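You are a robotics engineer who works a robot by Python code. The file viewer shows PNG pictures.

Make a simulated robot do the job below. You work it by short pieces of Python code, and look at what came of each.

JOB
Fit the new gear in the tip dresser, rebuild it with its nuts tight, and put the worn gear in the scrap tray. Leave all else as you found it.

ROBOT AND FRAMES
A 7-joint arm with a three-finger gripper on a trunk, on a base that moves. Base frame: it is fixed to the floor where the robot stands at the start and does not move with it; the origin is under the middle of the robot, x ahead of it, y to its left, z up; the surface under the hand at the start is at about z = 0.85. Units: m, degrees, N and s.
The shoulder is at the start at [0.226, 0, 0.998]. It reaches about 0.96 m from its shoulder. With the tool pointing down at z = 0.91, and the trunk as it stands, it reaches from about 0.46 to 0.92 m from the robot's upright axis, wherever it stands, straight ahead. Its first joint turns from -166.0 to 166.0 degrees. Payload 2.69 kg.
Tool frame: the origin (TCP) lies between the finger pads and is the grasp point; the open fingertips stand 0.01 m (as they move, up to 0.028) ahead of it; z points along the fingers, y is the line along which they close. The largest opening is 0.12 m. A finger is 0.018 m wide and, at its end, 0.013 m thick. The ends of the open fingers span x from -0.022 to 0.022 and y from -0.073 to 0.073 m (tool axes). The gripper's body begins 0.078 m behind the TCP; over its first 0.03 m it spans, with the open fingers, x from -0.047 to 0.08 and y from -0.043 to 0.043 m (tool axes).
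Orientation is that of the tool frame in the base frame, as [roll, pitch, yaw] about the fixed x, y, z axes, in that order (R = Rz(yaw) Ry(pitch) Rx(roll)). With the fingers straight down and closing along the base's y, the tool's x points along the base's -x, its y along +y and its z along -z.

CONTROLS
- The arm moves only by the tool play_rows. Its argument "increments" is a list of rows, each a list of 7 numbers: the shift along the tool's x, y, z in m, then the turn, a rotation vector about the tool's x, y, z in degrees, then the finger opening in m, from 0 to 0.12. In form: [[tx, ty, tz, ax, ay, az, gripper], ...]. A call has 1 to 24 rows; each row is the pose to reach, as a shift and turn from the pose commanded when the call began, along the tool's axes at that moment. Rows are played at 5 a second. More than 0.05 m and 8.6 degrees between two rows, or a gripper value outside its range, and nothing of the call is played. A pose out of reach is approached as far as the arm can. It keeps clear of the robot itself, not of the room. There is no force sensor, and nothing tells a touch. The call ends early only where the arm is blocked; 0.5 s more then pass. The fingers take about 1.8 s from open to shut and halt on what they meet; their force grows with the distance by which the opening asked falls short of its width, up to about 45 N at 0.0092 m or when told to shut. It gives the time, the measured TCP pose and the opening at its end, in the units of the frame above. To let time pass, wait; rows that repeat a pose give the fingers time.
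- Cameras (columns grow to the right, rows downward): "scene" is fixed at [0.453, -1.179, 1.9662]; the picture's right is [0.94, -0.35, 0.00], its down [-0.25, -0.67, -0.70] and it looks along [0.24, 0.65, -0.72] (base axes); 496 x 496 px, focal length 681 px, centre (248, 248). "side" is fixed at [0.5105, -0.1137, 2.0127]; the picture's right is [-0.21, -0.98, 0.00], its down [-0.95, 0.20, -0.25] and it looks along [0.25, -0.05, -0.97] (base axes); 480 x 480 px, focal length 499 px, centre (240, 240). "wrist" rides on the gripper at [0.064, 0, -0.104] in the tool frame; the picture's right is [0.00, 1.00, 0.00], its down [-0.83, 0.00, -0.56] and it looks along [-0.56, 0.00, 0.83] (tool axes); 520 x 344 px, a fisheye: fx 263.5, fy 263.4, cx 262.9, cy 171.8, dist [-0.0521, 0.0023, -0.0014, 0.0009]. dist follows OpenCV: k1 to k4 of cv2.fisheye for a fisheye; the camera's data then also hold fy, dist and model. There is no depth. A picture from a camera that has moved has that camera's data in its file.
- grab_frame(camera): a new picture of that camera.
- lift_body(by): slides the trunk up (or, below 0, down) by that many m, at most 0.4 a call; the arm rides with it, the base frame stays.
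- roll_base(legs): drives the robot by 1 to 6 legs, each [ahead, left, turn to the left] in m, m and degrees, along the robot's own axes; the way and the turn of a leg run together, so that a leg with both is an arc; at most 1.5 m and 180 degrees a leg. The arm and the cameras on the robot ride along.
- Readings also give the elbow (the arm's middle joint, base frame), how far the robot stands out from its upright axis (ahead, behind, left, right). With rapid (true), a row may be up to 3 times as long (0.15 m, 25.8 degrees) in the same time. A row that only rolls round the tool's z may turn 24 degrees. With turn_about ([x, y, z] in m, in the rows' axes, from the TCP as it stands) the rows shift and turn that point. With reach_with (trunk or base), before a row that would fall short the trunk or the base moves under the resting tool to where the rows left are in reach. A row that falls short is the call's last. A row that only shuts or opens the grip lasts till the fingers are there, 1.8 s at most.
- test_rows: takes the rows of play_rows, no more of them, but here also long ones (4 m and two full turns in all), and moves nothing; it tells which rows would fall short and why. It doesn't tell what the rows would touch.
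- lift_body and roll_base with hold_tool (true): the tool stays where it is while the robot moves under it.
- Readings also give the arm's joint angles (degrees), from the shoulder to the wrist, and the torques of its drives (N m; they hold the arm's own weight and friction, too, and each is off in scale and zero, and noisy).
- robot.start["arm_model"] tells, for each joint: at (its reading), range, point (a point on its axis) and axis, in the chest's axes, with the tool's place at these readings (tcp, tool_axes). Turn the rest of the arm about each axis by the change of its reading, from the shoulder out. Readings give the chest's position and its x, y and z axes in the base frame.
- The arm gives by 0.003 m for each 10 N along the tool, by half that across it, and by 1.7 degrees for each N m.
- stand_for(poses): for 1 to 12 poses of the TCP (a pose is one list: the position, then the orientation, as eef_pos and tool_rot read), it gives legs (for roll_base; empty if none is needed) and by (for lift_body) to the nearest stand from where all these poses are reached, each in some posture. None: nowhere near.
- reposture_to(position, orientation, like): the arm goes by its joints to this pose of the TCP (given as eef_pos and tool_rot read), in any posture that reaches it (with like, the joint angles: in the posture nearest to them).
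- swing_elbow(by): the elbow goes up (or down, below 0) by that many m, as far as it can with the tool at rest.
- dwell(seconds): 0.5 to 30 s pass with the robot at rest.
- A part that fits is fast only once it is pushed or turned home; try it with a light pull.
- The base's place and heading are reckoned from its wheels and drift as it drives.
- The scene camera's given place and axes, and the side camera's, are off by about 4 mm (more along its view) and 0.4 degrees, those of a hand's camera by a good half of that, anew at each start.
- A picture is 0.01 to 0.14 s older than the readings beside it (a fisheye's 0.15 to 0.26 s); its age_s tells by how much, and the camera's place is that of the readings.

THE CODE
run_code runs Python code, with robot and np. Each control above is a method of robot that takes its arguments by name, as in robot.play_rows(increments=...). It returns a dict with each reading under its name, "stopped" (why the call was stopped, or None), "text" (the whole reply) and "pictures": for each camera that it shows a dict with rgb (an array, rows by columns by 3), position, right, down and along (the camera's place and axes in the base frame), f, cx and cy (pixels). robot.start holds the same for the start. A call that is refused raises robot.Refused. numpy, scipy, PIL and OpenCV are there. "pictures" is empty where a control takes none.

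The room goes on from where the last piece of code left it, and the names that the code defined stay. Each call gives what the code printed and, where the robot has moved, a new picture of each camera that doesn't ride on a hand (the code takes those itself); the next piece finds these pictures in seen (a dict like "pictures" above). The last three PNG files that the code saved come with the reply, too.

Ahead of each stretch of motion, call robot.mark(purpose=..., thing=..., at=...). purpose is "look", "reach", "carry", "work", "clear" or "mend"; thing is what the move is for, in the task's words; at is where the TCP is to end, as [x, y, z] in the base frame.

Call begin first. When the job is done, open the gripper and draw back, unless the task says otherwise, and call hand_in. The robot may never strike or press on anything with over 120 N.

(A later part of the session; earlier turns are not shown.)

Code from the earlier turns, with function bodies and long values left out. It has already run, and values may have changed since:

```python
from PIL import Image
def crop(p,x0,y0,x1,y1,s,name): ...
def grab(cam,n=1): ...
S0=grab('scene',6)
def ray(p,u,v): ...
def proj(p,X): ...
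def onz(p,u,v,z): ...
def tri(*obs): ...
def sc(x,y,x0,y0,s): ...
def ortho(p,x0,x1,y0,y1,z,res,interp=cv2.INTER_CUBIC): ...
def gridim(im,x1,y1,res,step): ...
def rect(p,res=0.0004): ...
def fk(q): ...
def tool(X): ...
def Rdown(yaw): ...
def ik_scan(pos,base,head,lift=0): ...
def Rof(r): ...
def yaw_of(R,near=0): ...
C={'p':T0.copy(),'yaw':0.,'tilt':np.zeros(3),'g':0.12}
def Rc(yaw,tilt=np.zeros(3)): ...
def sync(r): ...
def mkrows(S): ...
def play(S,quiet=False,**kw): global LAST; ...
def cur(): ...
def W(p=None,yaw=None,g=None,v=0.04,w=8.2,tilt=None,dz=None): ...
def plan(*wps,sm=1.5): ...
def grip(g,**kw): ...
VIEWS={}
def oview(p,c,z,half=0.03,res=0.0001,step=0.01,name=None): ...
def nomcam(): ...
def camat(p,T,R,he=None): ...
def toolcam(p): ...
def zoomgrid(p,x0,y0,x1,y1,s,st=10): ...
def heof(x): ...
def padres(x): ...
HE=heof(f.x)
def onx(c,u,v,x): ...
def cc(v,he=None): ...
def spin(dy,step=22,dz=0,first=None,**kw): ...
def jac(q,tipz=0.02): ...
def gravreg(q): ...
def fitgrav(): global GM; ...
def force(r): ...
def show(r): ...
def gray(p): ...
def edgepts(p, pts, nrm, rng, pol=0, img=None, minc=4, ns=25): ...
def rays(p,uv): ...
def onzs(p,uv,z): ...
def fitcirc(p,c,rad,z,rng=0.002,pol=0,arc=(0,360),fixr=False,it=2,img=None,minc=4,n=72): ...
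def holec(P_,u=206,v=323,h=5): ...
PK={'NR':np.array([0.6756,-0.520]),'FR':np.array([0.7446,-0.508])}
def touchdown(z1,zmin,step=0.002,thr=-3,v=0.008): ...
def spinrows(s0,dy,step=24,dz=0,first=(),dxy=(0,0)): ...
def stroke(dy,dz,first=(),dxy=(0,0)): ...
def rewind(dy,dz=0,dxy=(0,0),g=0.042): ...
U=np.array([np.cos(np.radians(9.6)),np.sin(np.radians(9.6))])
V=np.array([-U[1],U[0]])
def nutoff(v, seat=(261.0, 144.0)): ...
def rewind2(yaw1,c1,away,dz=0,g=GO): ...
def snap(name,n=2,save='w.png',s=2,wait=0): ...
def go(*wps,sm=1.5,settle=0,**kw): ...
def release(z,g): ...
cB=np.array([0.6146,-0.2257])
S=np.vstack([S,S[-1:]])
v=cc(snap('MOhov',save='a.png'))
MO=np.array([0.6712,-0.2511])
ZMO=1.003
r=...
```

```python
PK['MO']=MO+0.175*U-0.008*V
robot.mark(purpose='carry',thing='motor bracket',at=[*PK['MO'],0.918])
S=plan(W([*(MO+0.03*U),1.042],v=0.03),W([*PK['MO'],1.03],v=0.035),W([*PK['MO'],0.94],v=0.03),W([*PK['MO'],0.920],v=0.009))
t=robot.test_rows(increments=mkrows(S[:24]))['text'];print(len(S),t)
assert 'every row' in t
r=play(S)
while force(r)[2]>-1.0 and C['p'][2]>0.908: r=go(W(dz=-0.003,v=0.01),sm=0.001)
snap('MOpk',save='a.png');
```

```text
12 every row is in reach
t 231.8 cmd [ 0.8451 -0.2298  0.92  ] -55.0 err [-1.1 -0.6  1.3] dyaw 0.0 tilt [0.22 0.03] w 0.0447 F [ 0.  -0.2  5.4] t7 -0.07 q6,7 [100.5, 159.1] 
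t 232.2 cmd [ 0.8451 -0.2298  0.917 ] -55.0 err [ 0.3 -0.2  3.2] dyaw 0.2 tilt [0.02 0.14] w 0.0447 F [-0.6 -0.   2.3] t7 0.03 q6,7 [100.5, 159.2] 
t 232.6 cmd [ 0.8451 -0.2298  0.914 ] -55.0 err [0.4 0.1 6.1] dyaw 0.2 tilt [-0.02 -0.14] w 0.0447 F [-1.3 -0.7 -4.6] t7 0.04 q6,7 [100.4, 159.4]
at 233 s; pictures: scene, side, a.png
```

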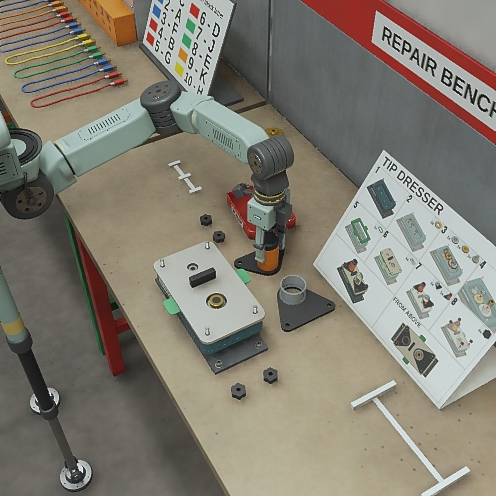

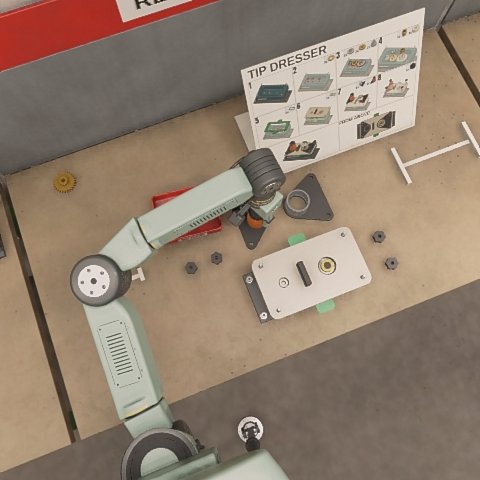

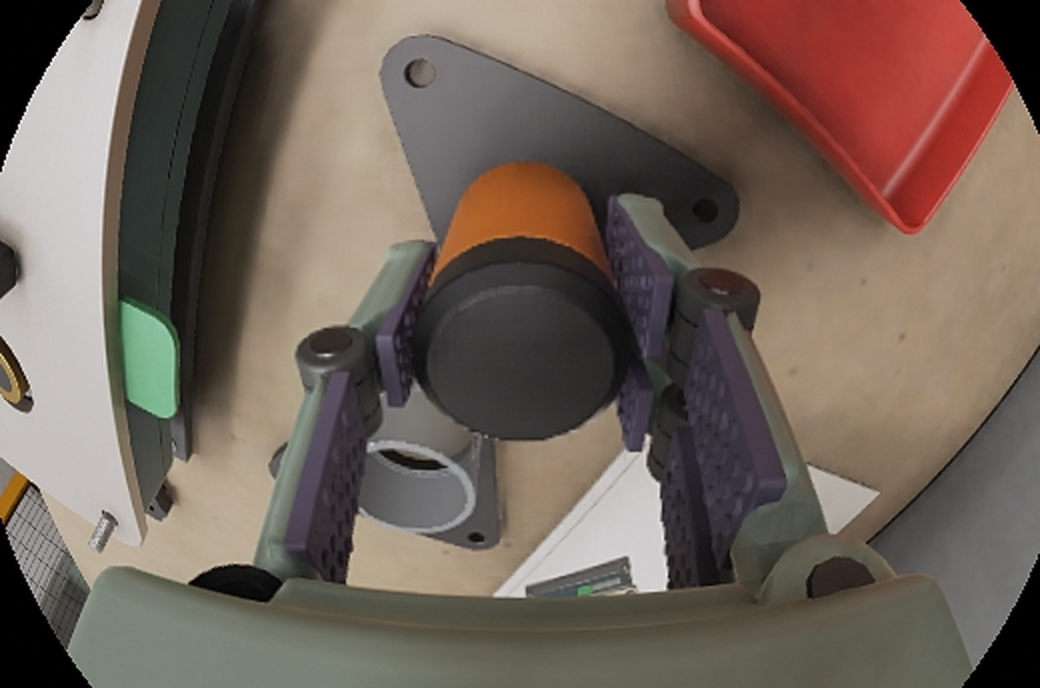

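```python
robot.mark(purpose='clear',thing='motor bracket',at=[*PK['MO'],0.99])
release(0.917,0.064);snap('MOparked',save=None)
CD=np.array([0.6824,-0.3155]);HD=CD+0.0196*V
robot.mark(purpose='reach',thing='cover handle',at=[*HD,1.0])
r=go(W([*PK['MO'],0.99],-48),W([0.80,-0.245,1.015],-35,g=0.034),W([*HD,1.012],7,g=0.034),W([*HD,1.0],9.6,v=0.012),settle=1)
v=cc(snap('HDhov',save='a.png'))
oview(v,HD,0.958,half=0.04,name='b.png');
```

```text
t 236.3 cmd [ 0.6791 -0.2962  1.    ] 9.6 err [-1.3  1.3  1.6] dyaw 0.1 tilt [-0.1  -0.02] w 0.0345 F [-0.7  0.4  0.2] t7 0.06 q6,7 [100.5, 71.1]
at 236 s; pictures: scene, side, a.png, b.png
```

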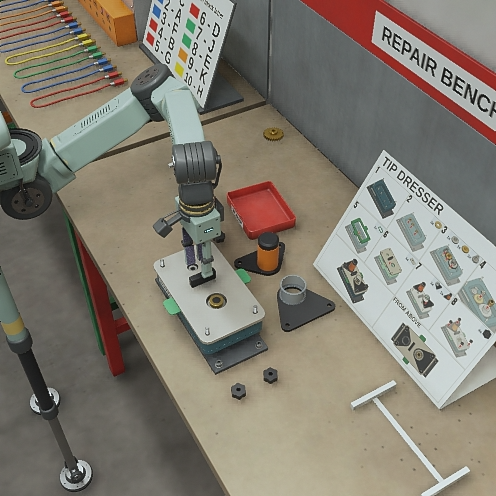

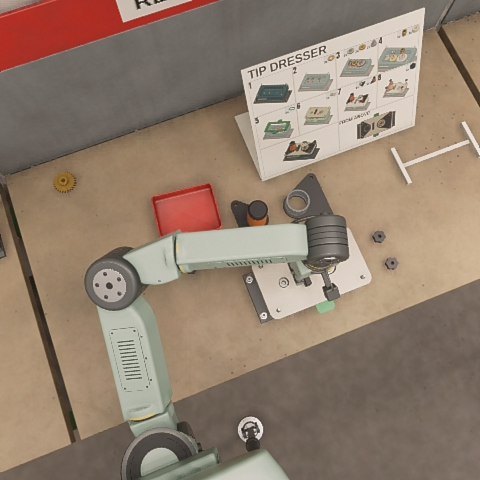

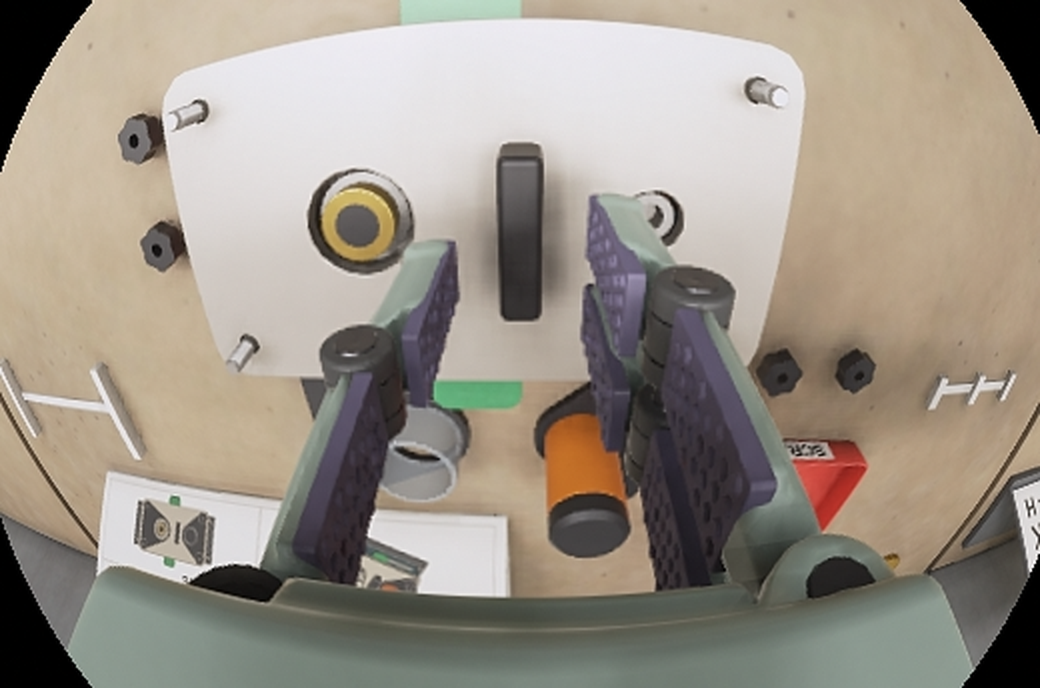

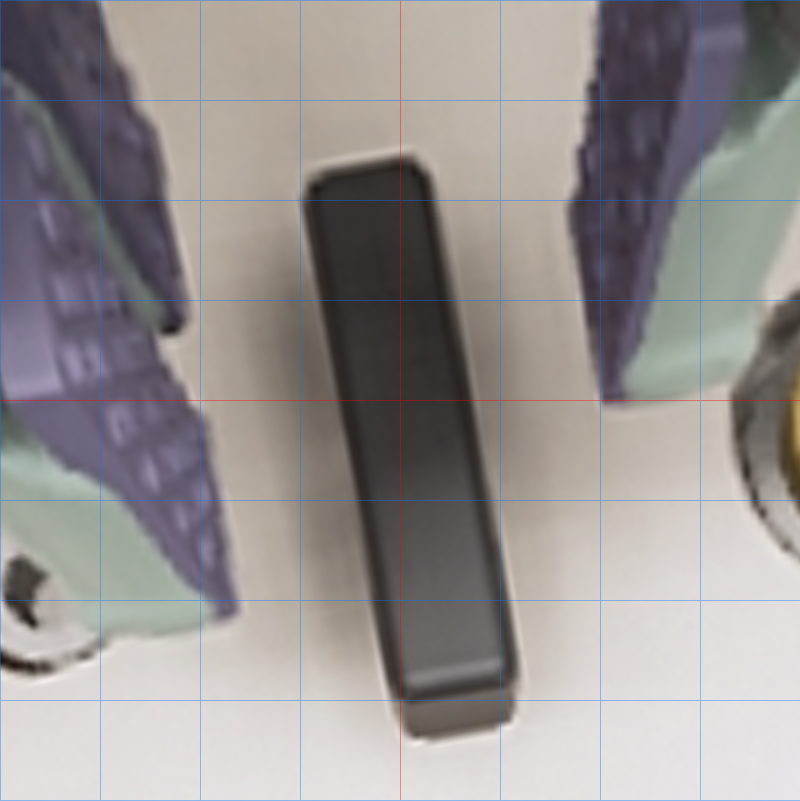

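```python
HD=np.array([0.6779,-0.2969]);ZHD=0.969
robot.mark(purpose='reach',thing='cover handle',at=[*HD,ZHD])
r=go(W([*HD,ZHD],v=0.015),sm=1.2)
r=grip(0.0)
snap('HDgrip',save='a.png')
robot.mark(purpose='carry',thing='cover',at=[*HD,ZHD+0.04])
r=go(W(dz=0.006,v=0.004),sm=0.5)
if force(r)[2]<10:
    r=go(W(dz=0.012,v=0.006),sm=0.5)
if force(r)[2]<10:
    r=go(W(dz=0.02,v=0.01),sm=1,settle=1)
snap('HDup',save='b.png')
crop(grab('scene',3),140,210,280,370,6,'c.png')
```

```text
t 237.4 cmd [ 0.6779 -0.2969  0.969 ] 9.6 err [0.  1.6 2.2] dyaw -0.0 tilt [-0.12  0.08] w 0.0345 F [-0.1 -0.3 -2. ] t7 -0.01 q6,7 [97.8, 70.1] 
t 238.6 cmd [ 0.6779 -0.2969  0.969 ] 9.6 err [0.4 1.4 1.9] dyaw 0.1 tilt [-0.1  -0.02] w 0.0137 F [-0.2  0.9  0.4] t7 0.0 q6,7 [97.8, 70.1] 
t 239.6 cmd [ 0.6779 -0.2969  0.975 ] 9.6 err [-1.7  1.4 -1.9] dyaw 0.1 tilt [0.06 0.21] w 0.0137 F [-0.   0.2  6.2] t7 -0.02 q6,7 [98.3, 70.2] 
t 240.6 cmd [ 0.6779 -0.2969  0.987 ] 9.6 err [-0.2  2.   0.5] dyaw 0.0 tilt [0.07 0.21] w 0.0137 F [-0.2 -0.3  4.9] t7 0.06 q6,7 [99.6, 70.7] 
t 241.6 cmd [ 0.6779 -0.2969  1.007 ] 9.6 err [-1.2  0.   1.4] dyaw 0.1 tilt [0.06 0.21] w 0.0137 F [-0.3 -0.3  6.4] t7 -0.06 q6,7 [101.4, 71.3]
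at 242 s; pictures: scene, side, a.png, b.png, c.png
```

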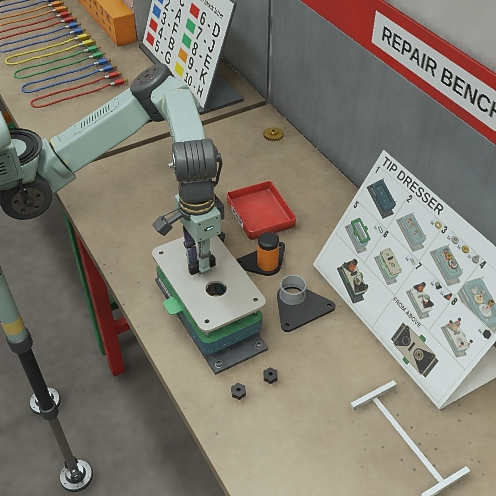

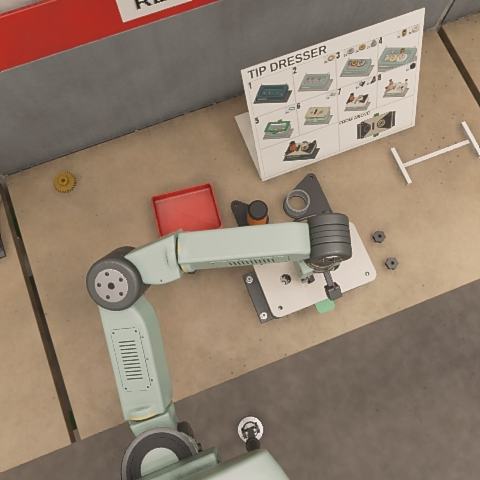

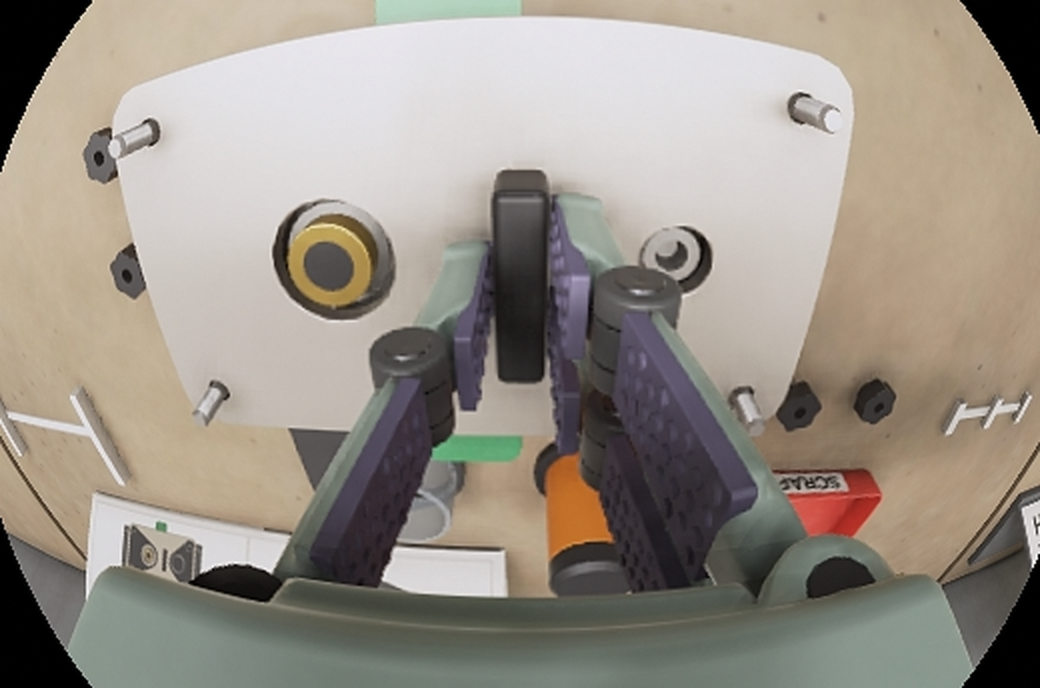

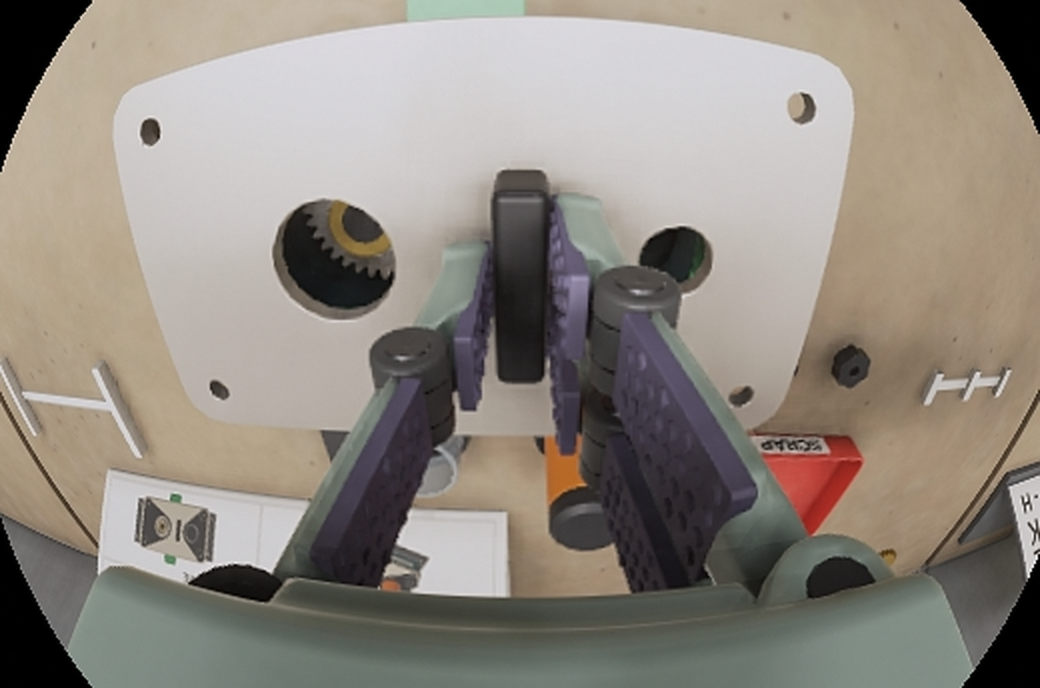

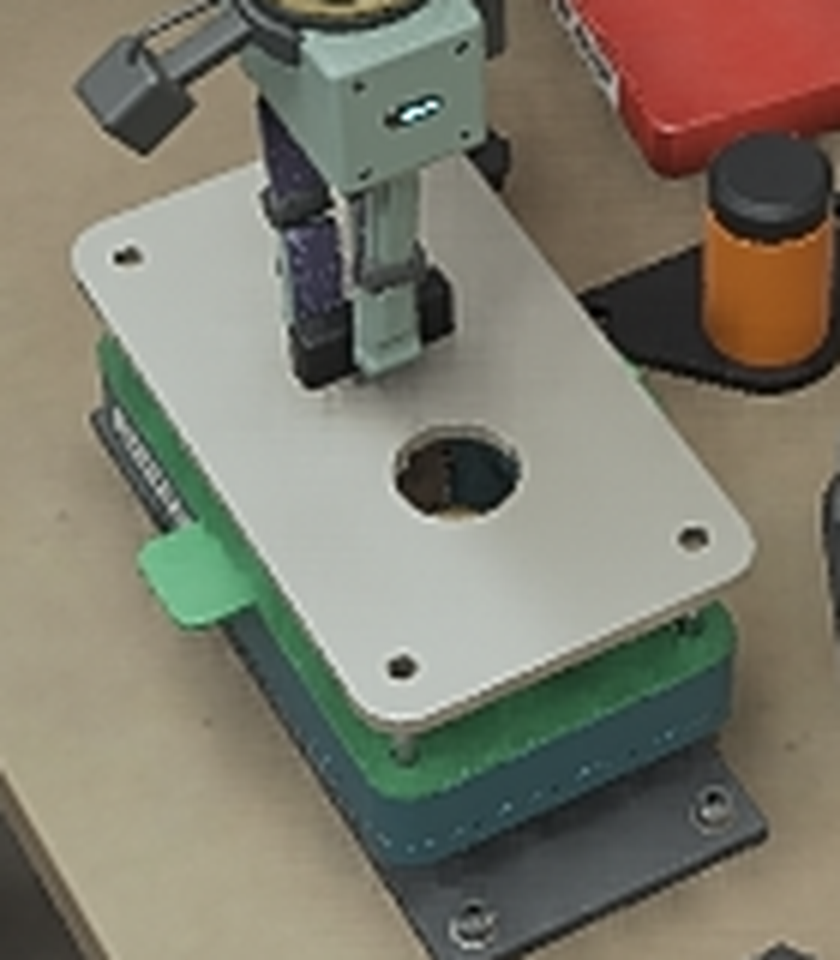

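```python
PK['HD']=HD+0.012*U+0.29*V
robot.mark(purpose='carry',thing='cover',at=[*PK['HD'],0.8905])
S=plan(W([*(HD+0.02*V),1.014],v=0.025),W([*(PK['HD']-0.015*V),1.01],v=0.038),W([*PK['HD'],0.985],v=0.03),W([*PK['HD'],0.915],v=0.028))
t=robot.test_rows(increments=mkrows(S[:24]))['text'];print(len(S),t)
assert 'every row' in t
r=play(S)
S3=grab('scene',4);D3=grab('side',4)
crop(S3,140,230,280,380,6,'a.png');crop(D3,230,205,390,335,6,'b.png')
```

```text
13 every row is in reach
t 244.6 cmd [ 0.6414 -0.009   0.915 ] 9.6 err [-1.2 -0.4  1.1] dyaw -0.0 tilt [-0.03  0.2 ] w 0.0137 F [-0.3 -0.5  6.8] t7 -0.06 q6,7 [97.8, 86.9]
at 245 s; pictures: scene, side, a.png, b.png
```

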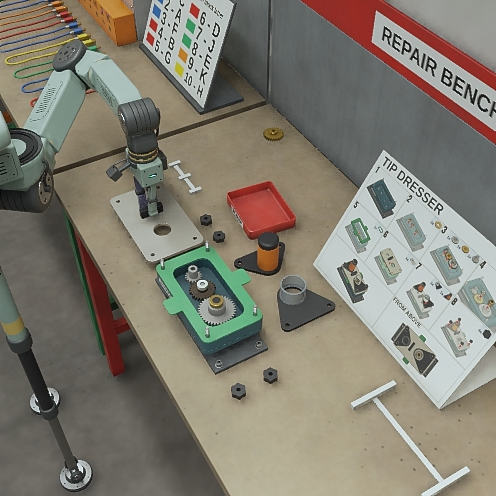

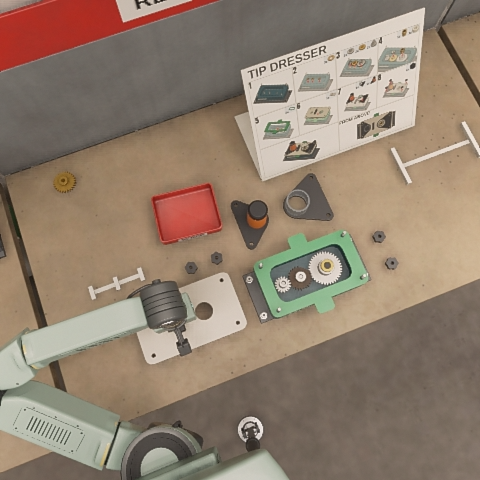

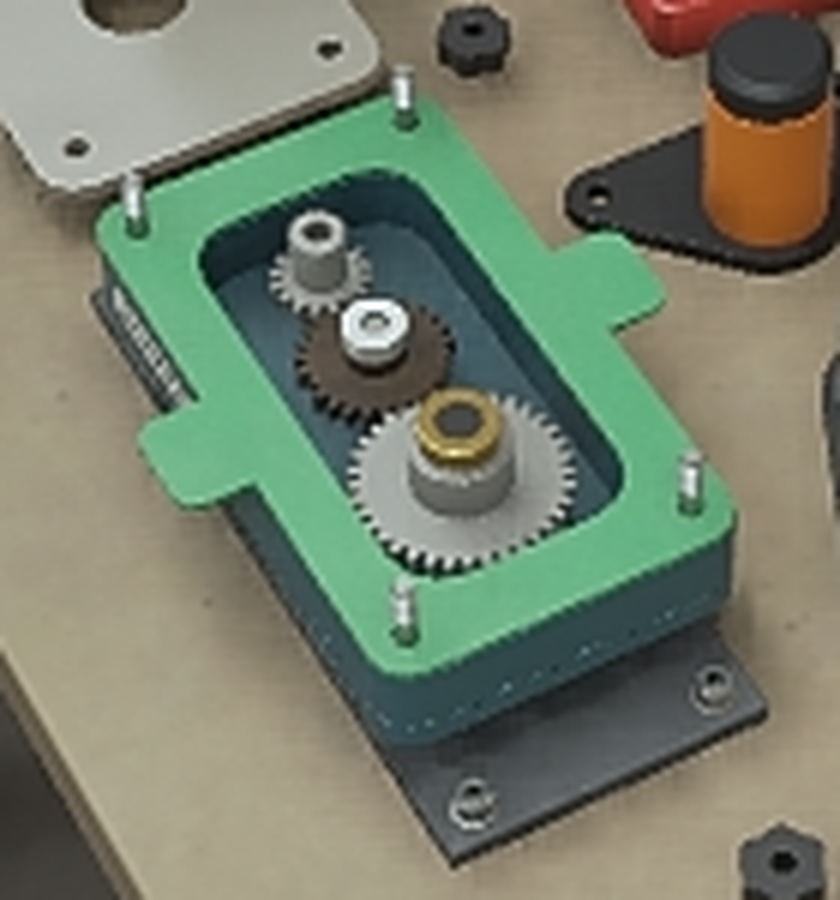

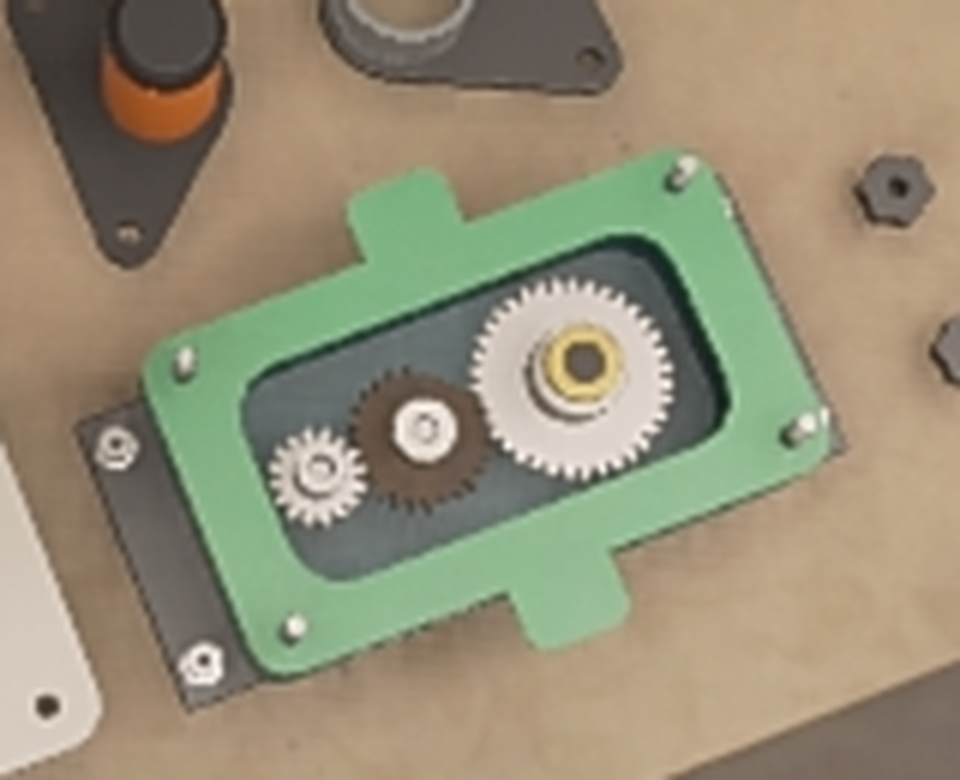

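```python
r=go(W([*PK['HD'],0.890],v=0.009),sm=0.7)
while force(r)[2]>0.5 and C['p'][2]>0.88: r=go(W(dz=-0.003,v=0.01),sm=0.001)
snap('HDpk',save=None)
for nm,a,b in [('spacer',(375,322),(426,428)),('pinion hub',(316,231),(320,467)),('cutter',(459,419),(581,362)),('studNL',(131,180),(294,624)),('studFR',(691,460),(688,166))]:
    X,e=tri((S3,*sc(*a,140,230,6)),(D3,*sc(*b,230,205,6)));d=X[:2]-[0.6854,-0.310];print(nm,X,e,'u,v',d@U,d@V)
```

```text
t 245.6 cmd [ 0.6414 -0.009   0.89  ] 9.6 err [0.6 1.9 5.5] dyaw 0.1 tilt [ 0. -0.] w 0.0137 F [-0.1 -1.5 -5.6] t7 0.03 q6,7 [96.3, 86.8] 
spacer [ 0.6817 -0.2872  0.9205] [0.0007, 0.0007] u,v 0.0001968451790533843 0.02313649552945407
pinion hub [ 0.6745 -0.2448  0.9257] [0.0003, 0.0003] u,v 0.00010830175810685982 0.06612842000821444
cutter [ 0.6922 -0.347   0.9321] [0.0008, 0.0008] u,v 0.0005056361529519876 -0.037621571253673144
studNL [ 0.6178 -0.2202  0.9479] [0.0001, 0.0001] u,v -0.05168653007219974 0.09984071748454236
studFR [ 0.7531 -0.401   0.9468] [0.0008, 0.0008] u,v 0.05162643613215491 -0.1010012091039611
at 246 s; pictures: scene, side
```

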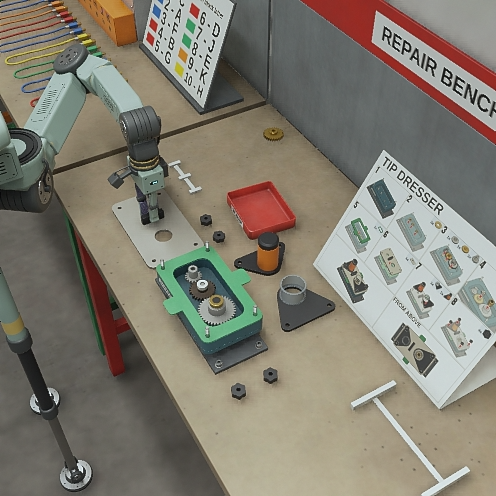

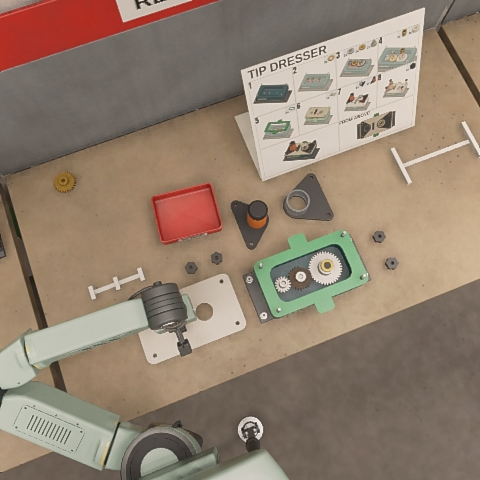

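```python
robot.mark(purpose='clear',thing='cover',at=[*PK['HD'],0.95])
release(0.892,0.036);snap('HDparked',save=None)
SP=CD+0.0231*V
robot.mark(purpose='reach',thing='spacer',at=[*SP,0.97])
r=go(W([*PK['HD'],0.93],9.6),W([0.655,-0.10,1.0],40,g=0.04),W([*(SP+0.01*V),1.0],95,g=0.04),W([*SP,0.97],99.6,v=0.02),settle=1)
v=cc(snap('SPhov',save='a.png',n=3))
Image.fromarray(zoomgrid(v,195,50,335,200,7)).save('b.png')
oview(v,SP,0.9245,half=0.04,name='c.png');
```

```text
t 249.8 cmd [ 0.6785 -0.2927  0.97  ] 99.6 err [-0.9  0.6  1.4] dyaw 0.1 tilt [ 0.05 -0.3 ] w 0.0394 F [-0.5 -0.2 -0.1] t7 0.05 q6,7 [96.6, -19.3]
at 250 s; pictures: scene, side, a.png, b.png, c.png
```

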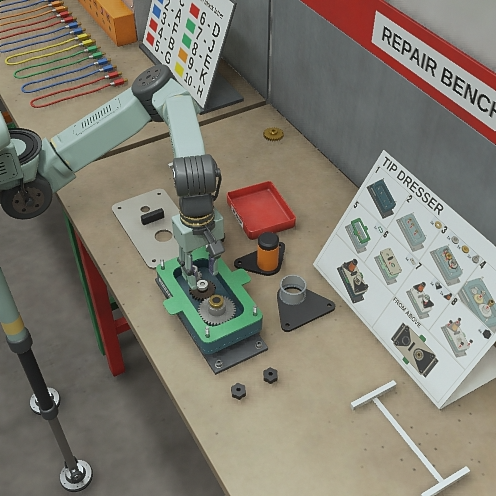

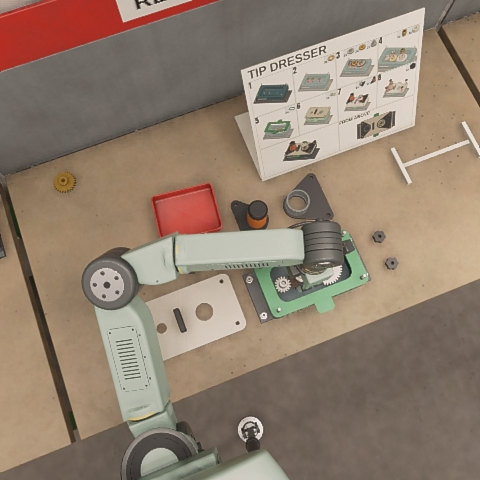

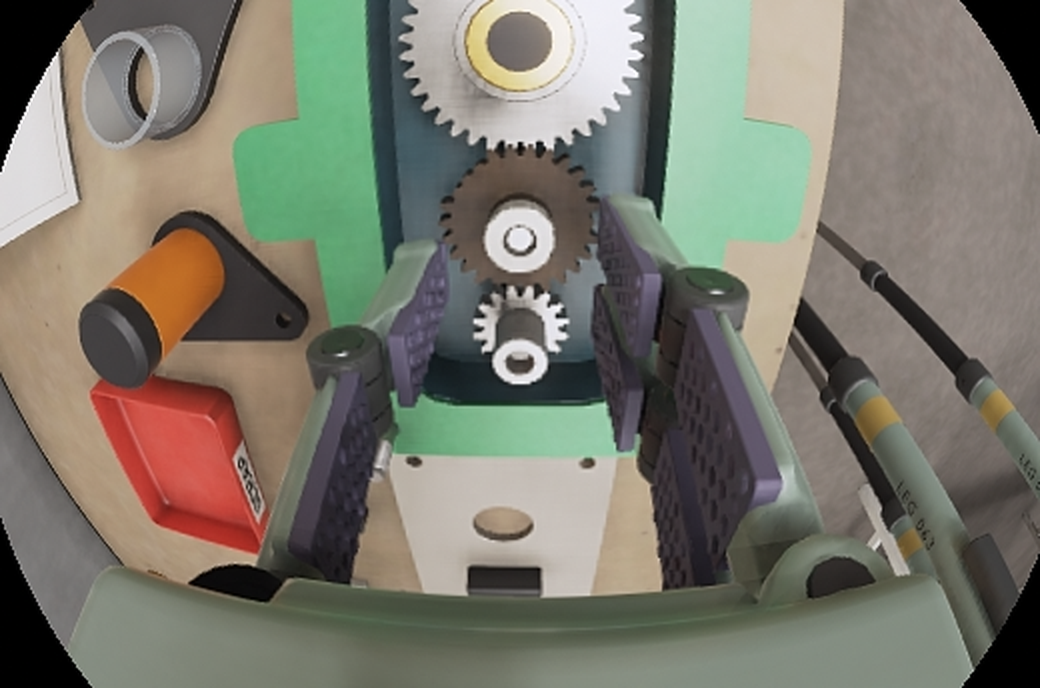

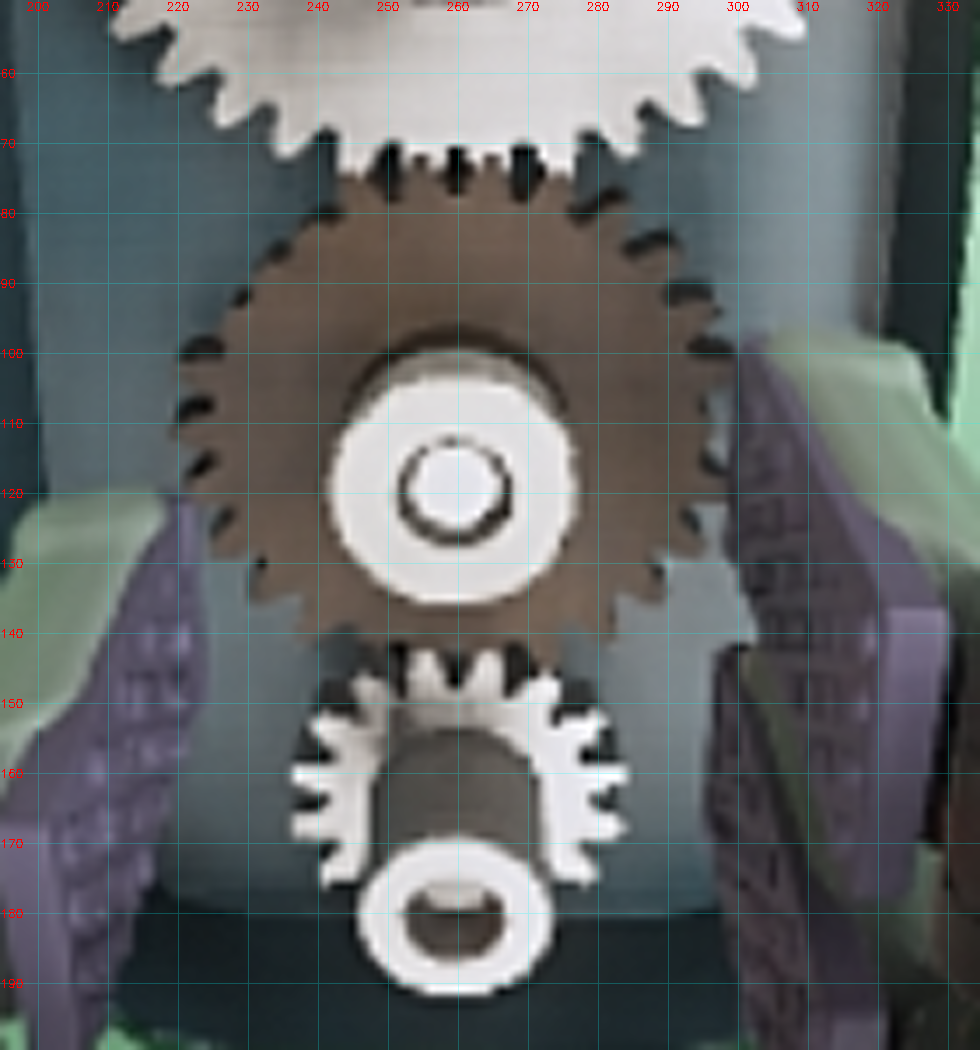

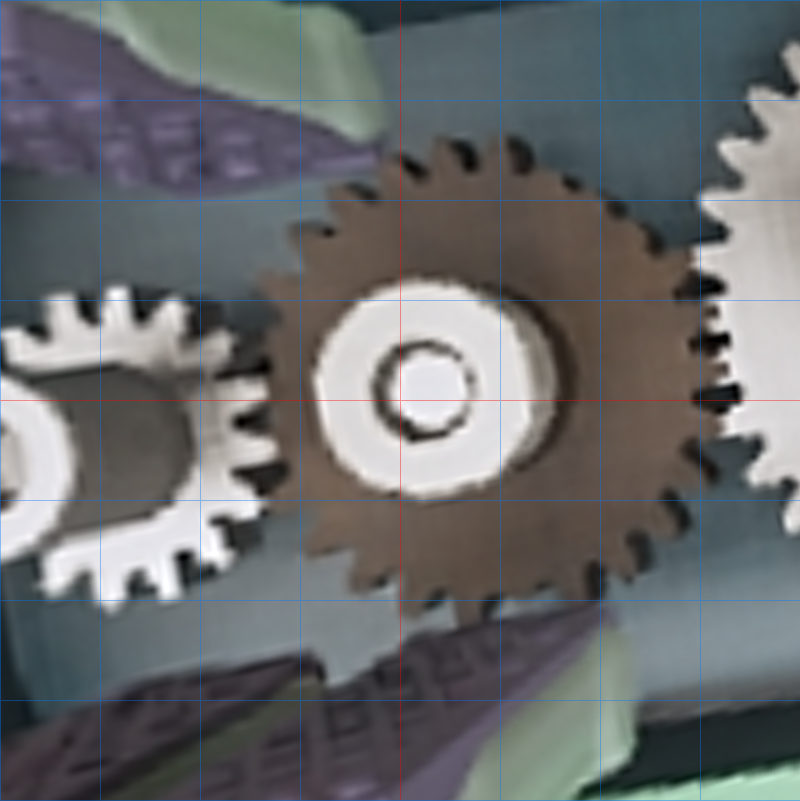

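```python
v=cc(VIEWS['SPhov'])
def dev(X): d=np.asarray(X)[:2]-CD;return np.round([d@U,d@V],4)
for dz in (-0.004,-0.002,0,0.002):
    a=fitcirc(v,SP+[0.001,-0.0025],0.011,0.9245+dz,pol=-1,rng=0.0015)
    print(dz,'spacer',dev(a['c']),round(a['r'],4),'pinion',dev(onz(v,260.3,180.5,0.9297+dz)),'cutter',dev(onz(v,259.7,20.5,0.936+dz)),'tabs',np.linalg.norm(onz(v,116.3,80,0.9305+dz)-onz(v,405.5,80,0.9305+dz)))
# gasket tab span and heights from the fixed cameras
for nm,a,b in [('tabF',(645,258),(388,180)),('tabN',(160,470),(590,640))]: print(nm,tri((S3,*sc(*a,140,230,6)),(D3,*sc(*b,230,205,6))))
for z in (0.924,0.926): print(np.linalg.norm(onz(D3,*sc(390,178,230,205,6),z)-onz(D3,*sc(588,640,230,205,6),z)))
print('gear face',tri((S3,*sc(376,360,140,230,6)),(D3,*sc(422,440,230,205,6))),'big gear',tri((S3,*sc(462,480,140,230,6)),(D3,*sc(571,379,230,205,6))))
Image.fromarray(np.hstack([zoomgrid(S3,185,268,222,305,14,5),zoomgrid(S0,255,115,292,152,14,5)])).save('a.png')
```

```text
-0.004 spacer [0.0006 0.0222] 0.0111 pinion [-0.0001  0.0647] cutter [ 0.0007 -0.0403] tabs 0.18358642028874622
-0.002 spacer [0.0006 0.0214] 0.011 pinion [-0.0001  0.0633] cutter [ 0.0007 -0.0403] tabs 0.1811060645861545
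0 spacer [0.0006 0.0206] 0.0108 pinion [-0.0001  0.0619] cutter [ 0.0007 -0.0402] tabs 0.17862570888356266
0.002 spacer [0.0006 0.0198] 0.0107 pinion [-0.0001  0.0605] cutter [ 0.0007 -0.0402] tabs 0.17614535318097116
tabF (array([ 0.7764, -0.295 ,  0.9246]), [0.0009, 0.0009])
tabN (array([ 0.5944, -0.3265,  0.9232]), [0.0019, 0.0019])
0.18596242769256924
0.18562080478875256
gear face (array([ 0.6808, -0.2876,  0.9015]), [0.0009, 0.0009]) big gear (array([ 0.6917, -0.3482,  0.9019]), [0.0009, 0.0009])
at 250 s; pictures: a.png
```

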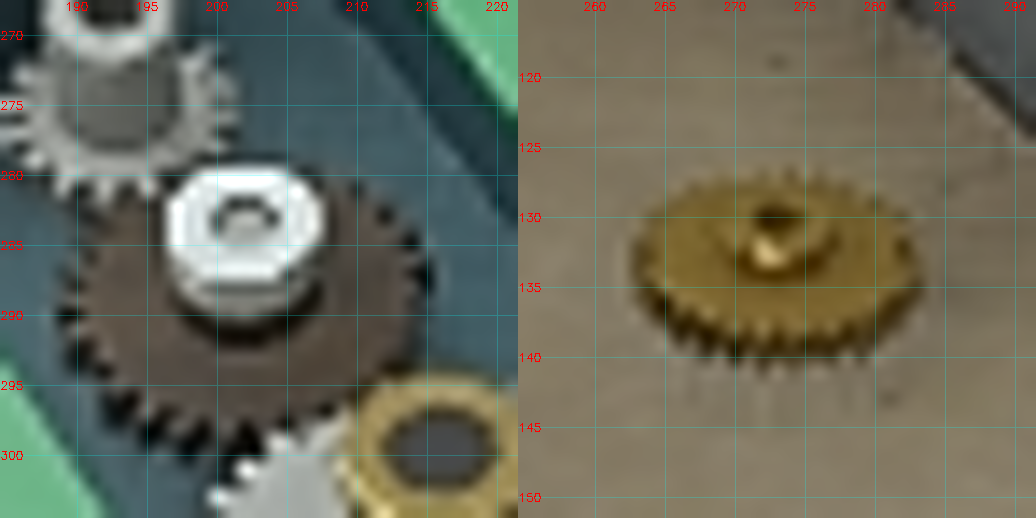

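```python
HEpad=[HE[0].copy(),HE[1].copy()]
HE=[HE[0]+[-0.0009,0,0],HE[1]]
v=cc(VIEWS['SPhov']);SP=fitcirc(v,SP+[0.001,-0.001],0.011,0.9218,pol=-1,rng=0.0015)['c'];print(SP,dev(SP))
ZSP=0.944
robot.mark(purpose='reach',thing='spacer',at=[*SP,ZSP])
r=go(W([*SP,ZSP],v=0.012,g=0.034),sm=1.2,settle=1)
v=cc(snap('SPat',save=None,n=3))
for z in (0.920,0.922,0.924):
    a=fitcirc(v,SP,0.011,z,pol=-1,rng=0.002);b=fitcirc(cc(VIEWS['SPhov']),SP,0.011,z,pol=-1,rng=0.002);print(z,a['c'],a['r'],a['n'],'hover',b['c'],b['r'])
Image.fromarray(zoomgrid(v,195,70,335,210,7)).save('b.png')
```

```text
[ 0.6792 -0.2931] [0.0006 0.0226]
t 250.8 cmd [ 0.6792 -0.2931  0.944 ] 99.6 err [-0.  -0.1  1. ] dyaw 0.1 tilt [ 0.05 -0.3 ] w 0.0334 F [-0.3 -0.3 -0.9] t7 -0.02 q6,7 [94.4, -20.0] 
0.92 [ 0.6788 -0.2933] 0.01094632007241995 66 hover [ 0.6791 -0.2924] 0.011136070325458257
0.922 [ 0.6789 -0.2942] 0.010775962083908968 66 hover [ 0.6792 -0.2932] 0.01099088828254695
0.924 [ 0.6791 -0.2952] 0.010594133553582004 65 hover [ 0.6794 -0.294 ] 0.010846236658196713
at 251 s; pictures: scene, side, b.png
```

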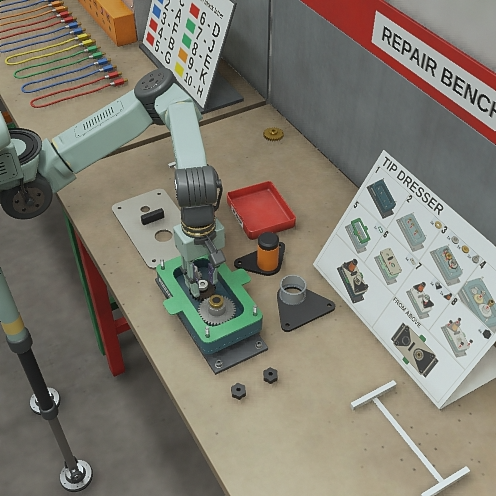

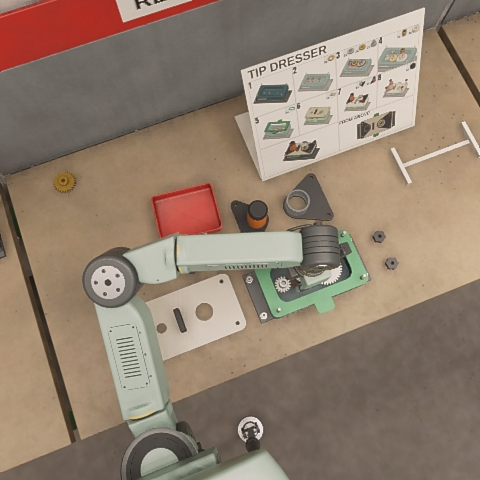

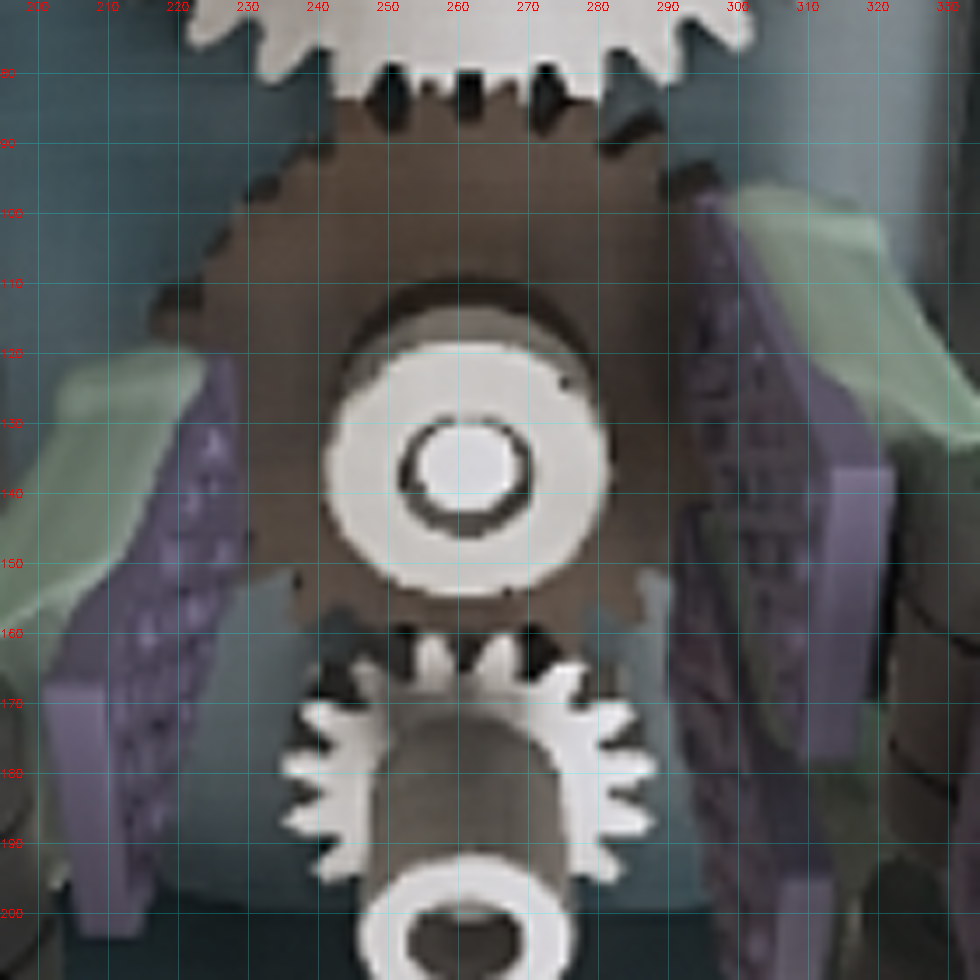

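```python
SP=np.array([0.6789,-0.2932]);ZSP=0.9415
r=go(W([*SP,ZSP],v=0.01),sm=0.001)
r=grip(0.0165)
snap('SPgrip',save=None)
robot.mark(purpose='carry',thing='spacer',at=[*SP,0.962])
r=go(W(dz=0.02,v=0.007),sm=0.8,settle=1)
snap('SPup',save='a.png',n=3)
Image.fromarray(np.hstack([zoomgrid(VIEWS[n],205,70,320,200,5) for n in ['SPgrip','SPup']])).save('b.png')
```

```text
t 251.4 cmd [ 0.6789 -0.2932  0.9415] 99.6 err [0.6 0.4 1.9] dyaw 0.1 tilt [ 0.05 -0.3 ] w 0.0334 F [-0.1 -0.4 -2.1] t7 -0.06 q6,7 [94.2, -20.0] 
t 252.1 cmd [ 0.6789 -0.2932  0.9415] 99.6 err [0.6 0.4 1.8] dyaw 0.1 tilt [ 0.05 -0.3 ] w 0.0209 F [-0.4  0.1 -0.3] t7 -0.03 q6,7 [94.2, -20.0] 
t 253.3 cmd [ 0.6789 -0.2932  0.9615] 99.6 err [0.2 0.  1.3] dyaw 0.1 tilt [ 0.05 -0.3 ] w 0.0209 F [-0.2 -0.1 -0.3] t7 -0.04 q6,7 [95.9, -19.3]
at 253 s; pictures: scene, side, a.png, b.png
```

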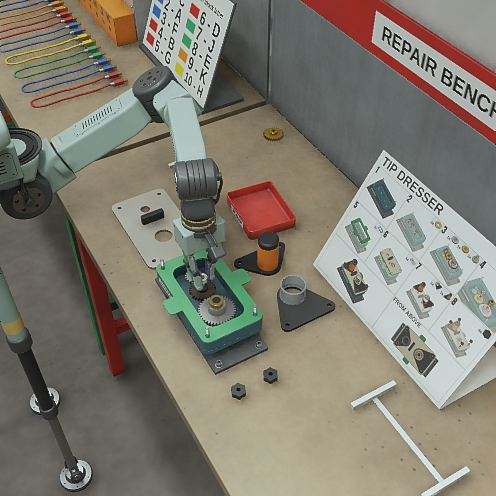

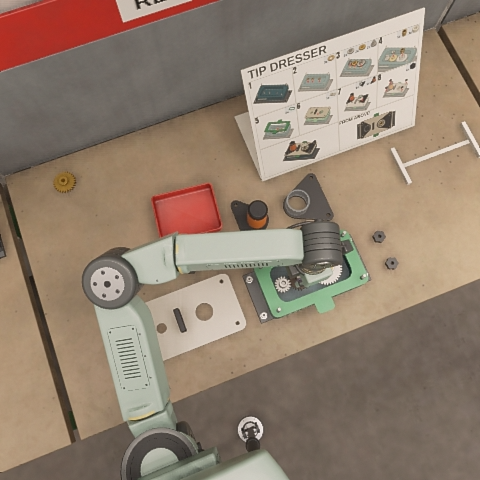

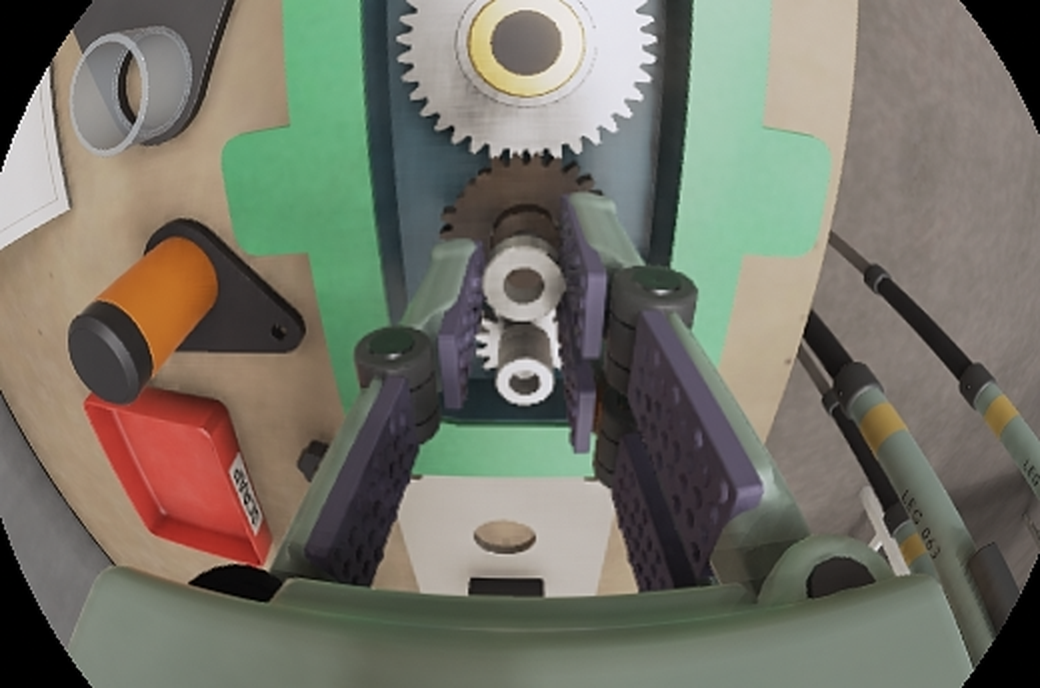

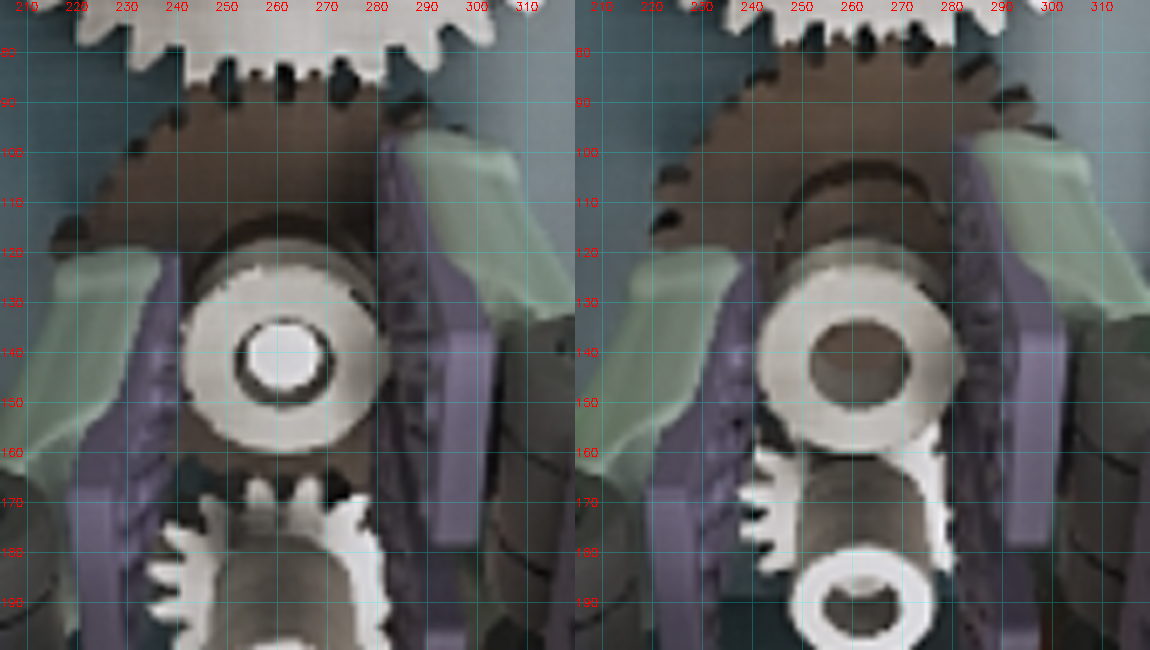

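```python
PK['SP']=CD+0.135*U+0.308*V
robot.mark(purpose='carry',thing='spacer',at=[*PK['SP'],0.8815])
r=go(W([*(SP+0.005*V),1.0],v=0.03),W([*(SP+0.12*V+0.055*U),1.0]),W([*PK['SP'],0.94]),W([*PK['SP'],0.897],v=0.03),W([*PK['SP'],0.881],v=0.008))
while force(r)[2]>-2.2 and C['p'][2]>0.875: r=go(W(dz=-0.0015,v=0.01),sm=0.001)
snap('SPpk',save='a.png');
```

```text
t 256.6 cmd [0.7641 0.0107 0.881 ] 99.6 err [-0.1  1.1 -0.2] dyaw 0.1 tilt [-0.12  0.08] w 0.0209 F [-0.2 -0.4  0.7] t7 0.0 q6,7 [96.3, 13.2] 
t 257.1 cmd [0.7641 0.0107 0.8795] 99.6 err [-1.4  1.2  0.7] dyaw 0.1 tilt [-0.12  0.08] w 0.0209 F [ 0.1 -0.3 -0.5] t7 -0.04 q6,7 [96.2, 13.2] 
t 257.6 cmd [0.7641 0.0107 0.878 ] 99.6 err [-0.5  1.8  1.8] dyaw 0.1 tilt [-0.12  0.08] w 0.0209 F [ 0.2 -0.2 -1.1] t7 -0.03 q6,7 [96.1, 13.2] 
t 258.1 cmd [0.7641 0.0107 0.8765] 99.6 err [0.2 0.2 0.9] dyaw 0.1 tilt [-0.02  0.1 ] w 0.0209 F [-0.8 -0.1 -2.4] t7 -0.07 q6,7 [96.1, 13.2]
at 258 s; pictures: scene, side, a.png
```

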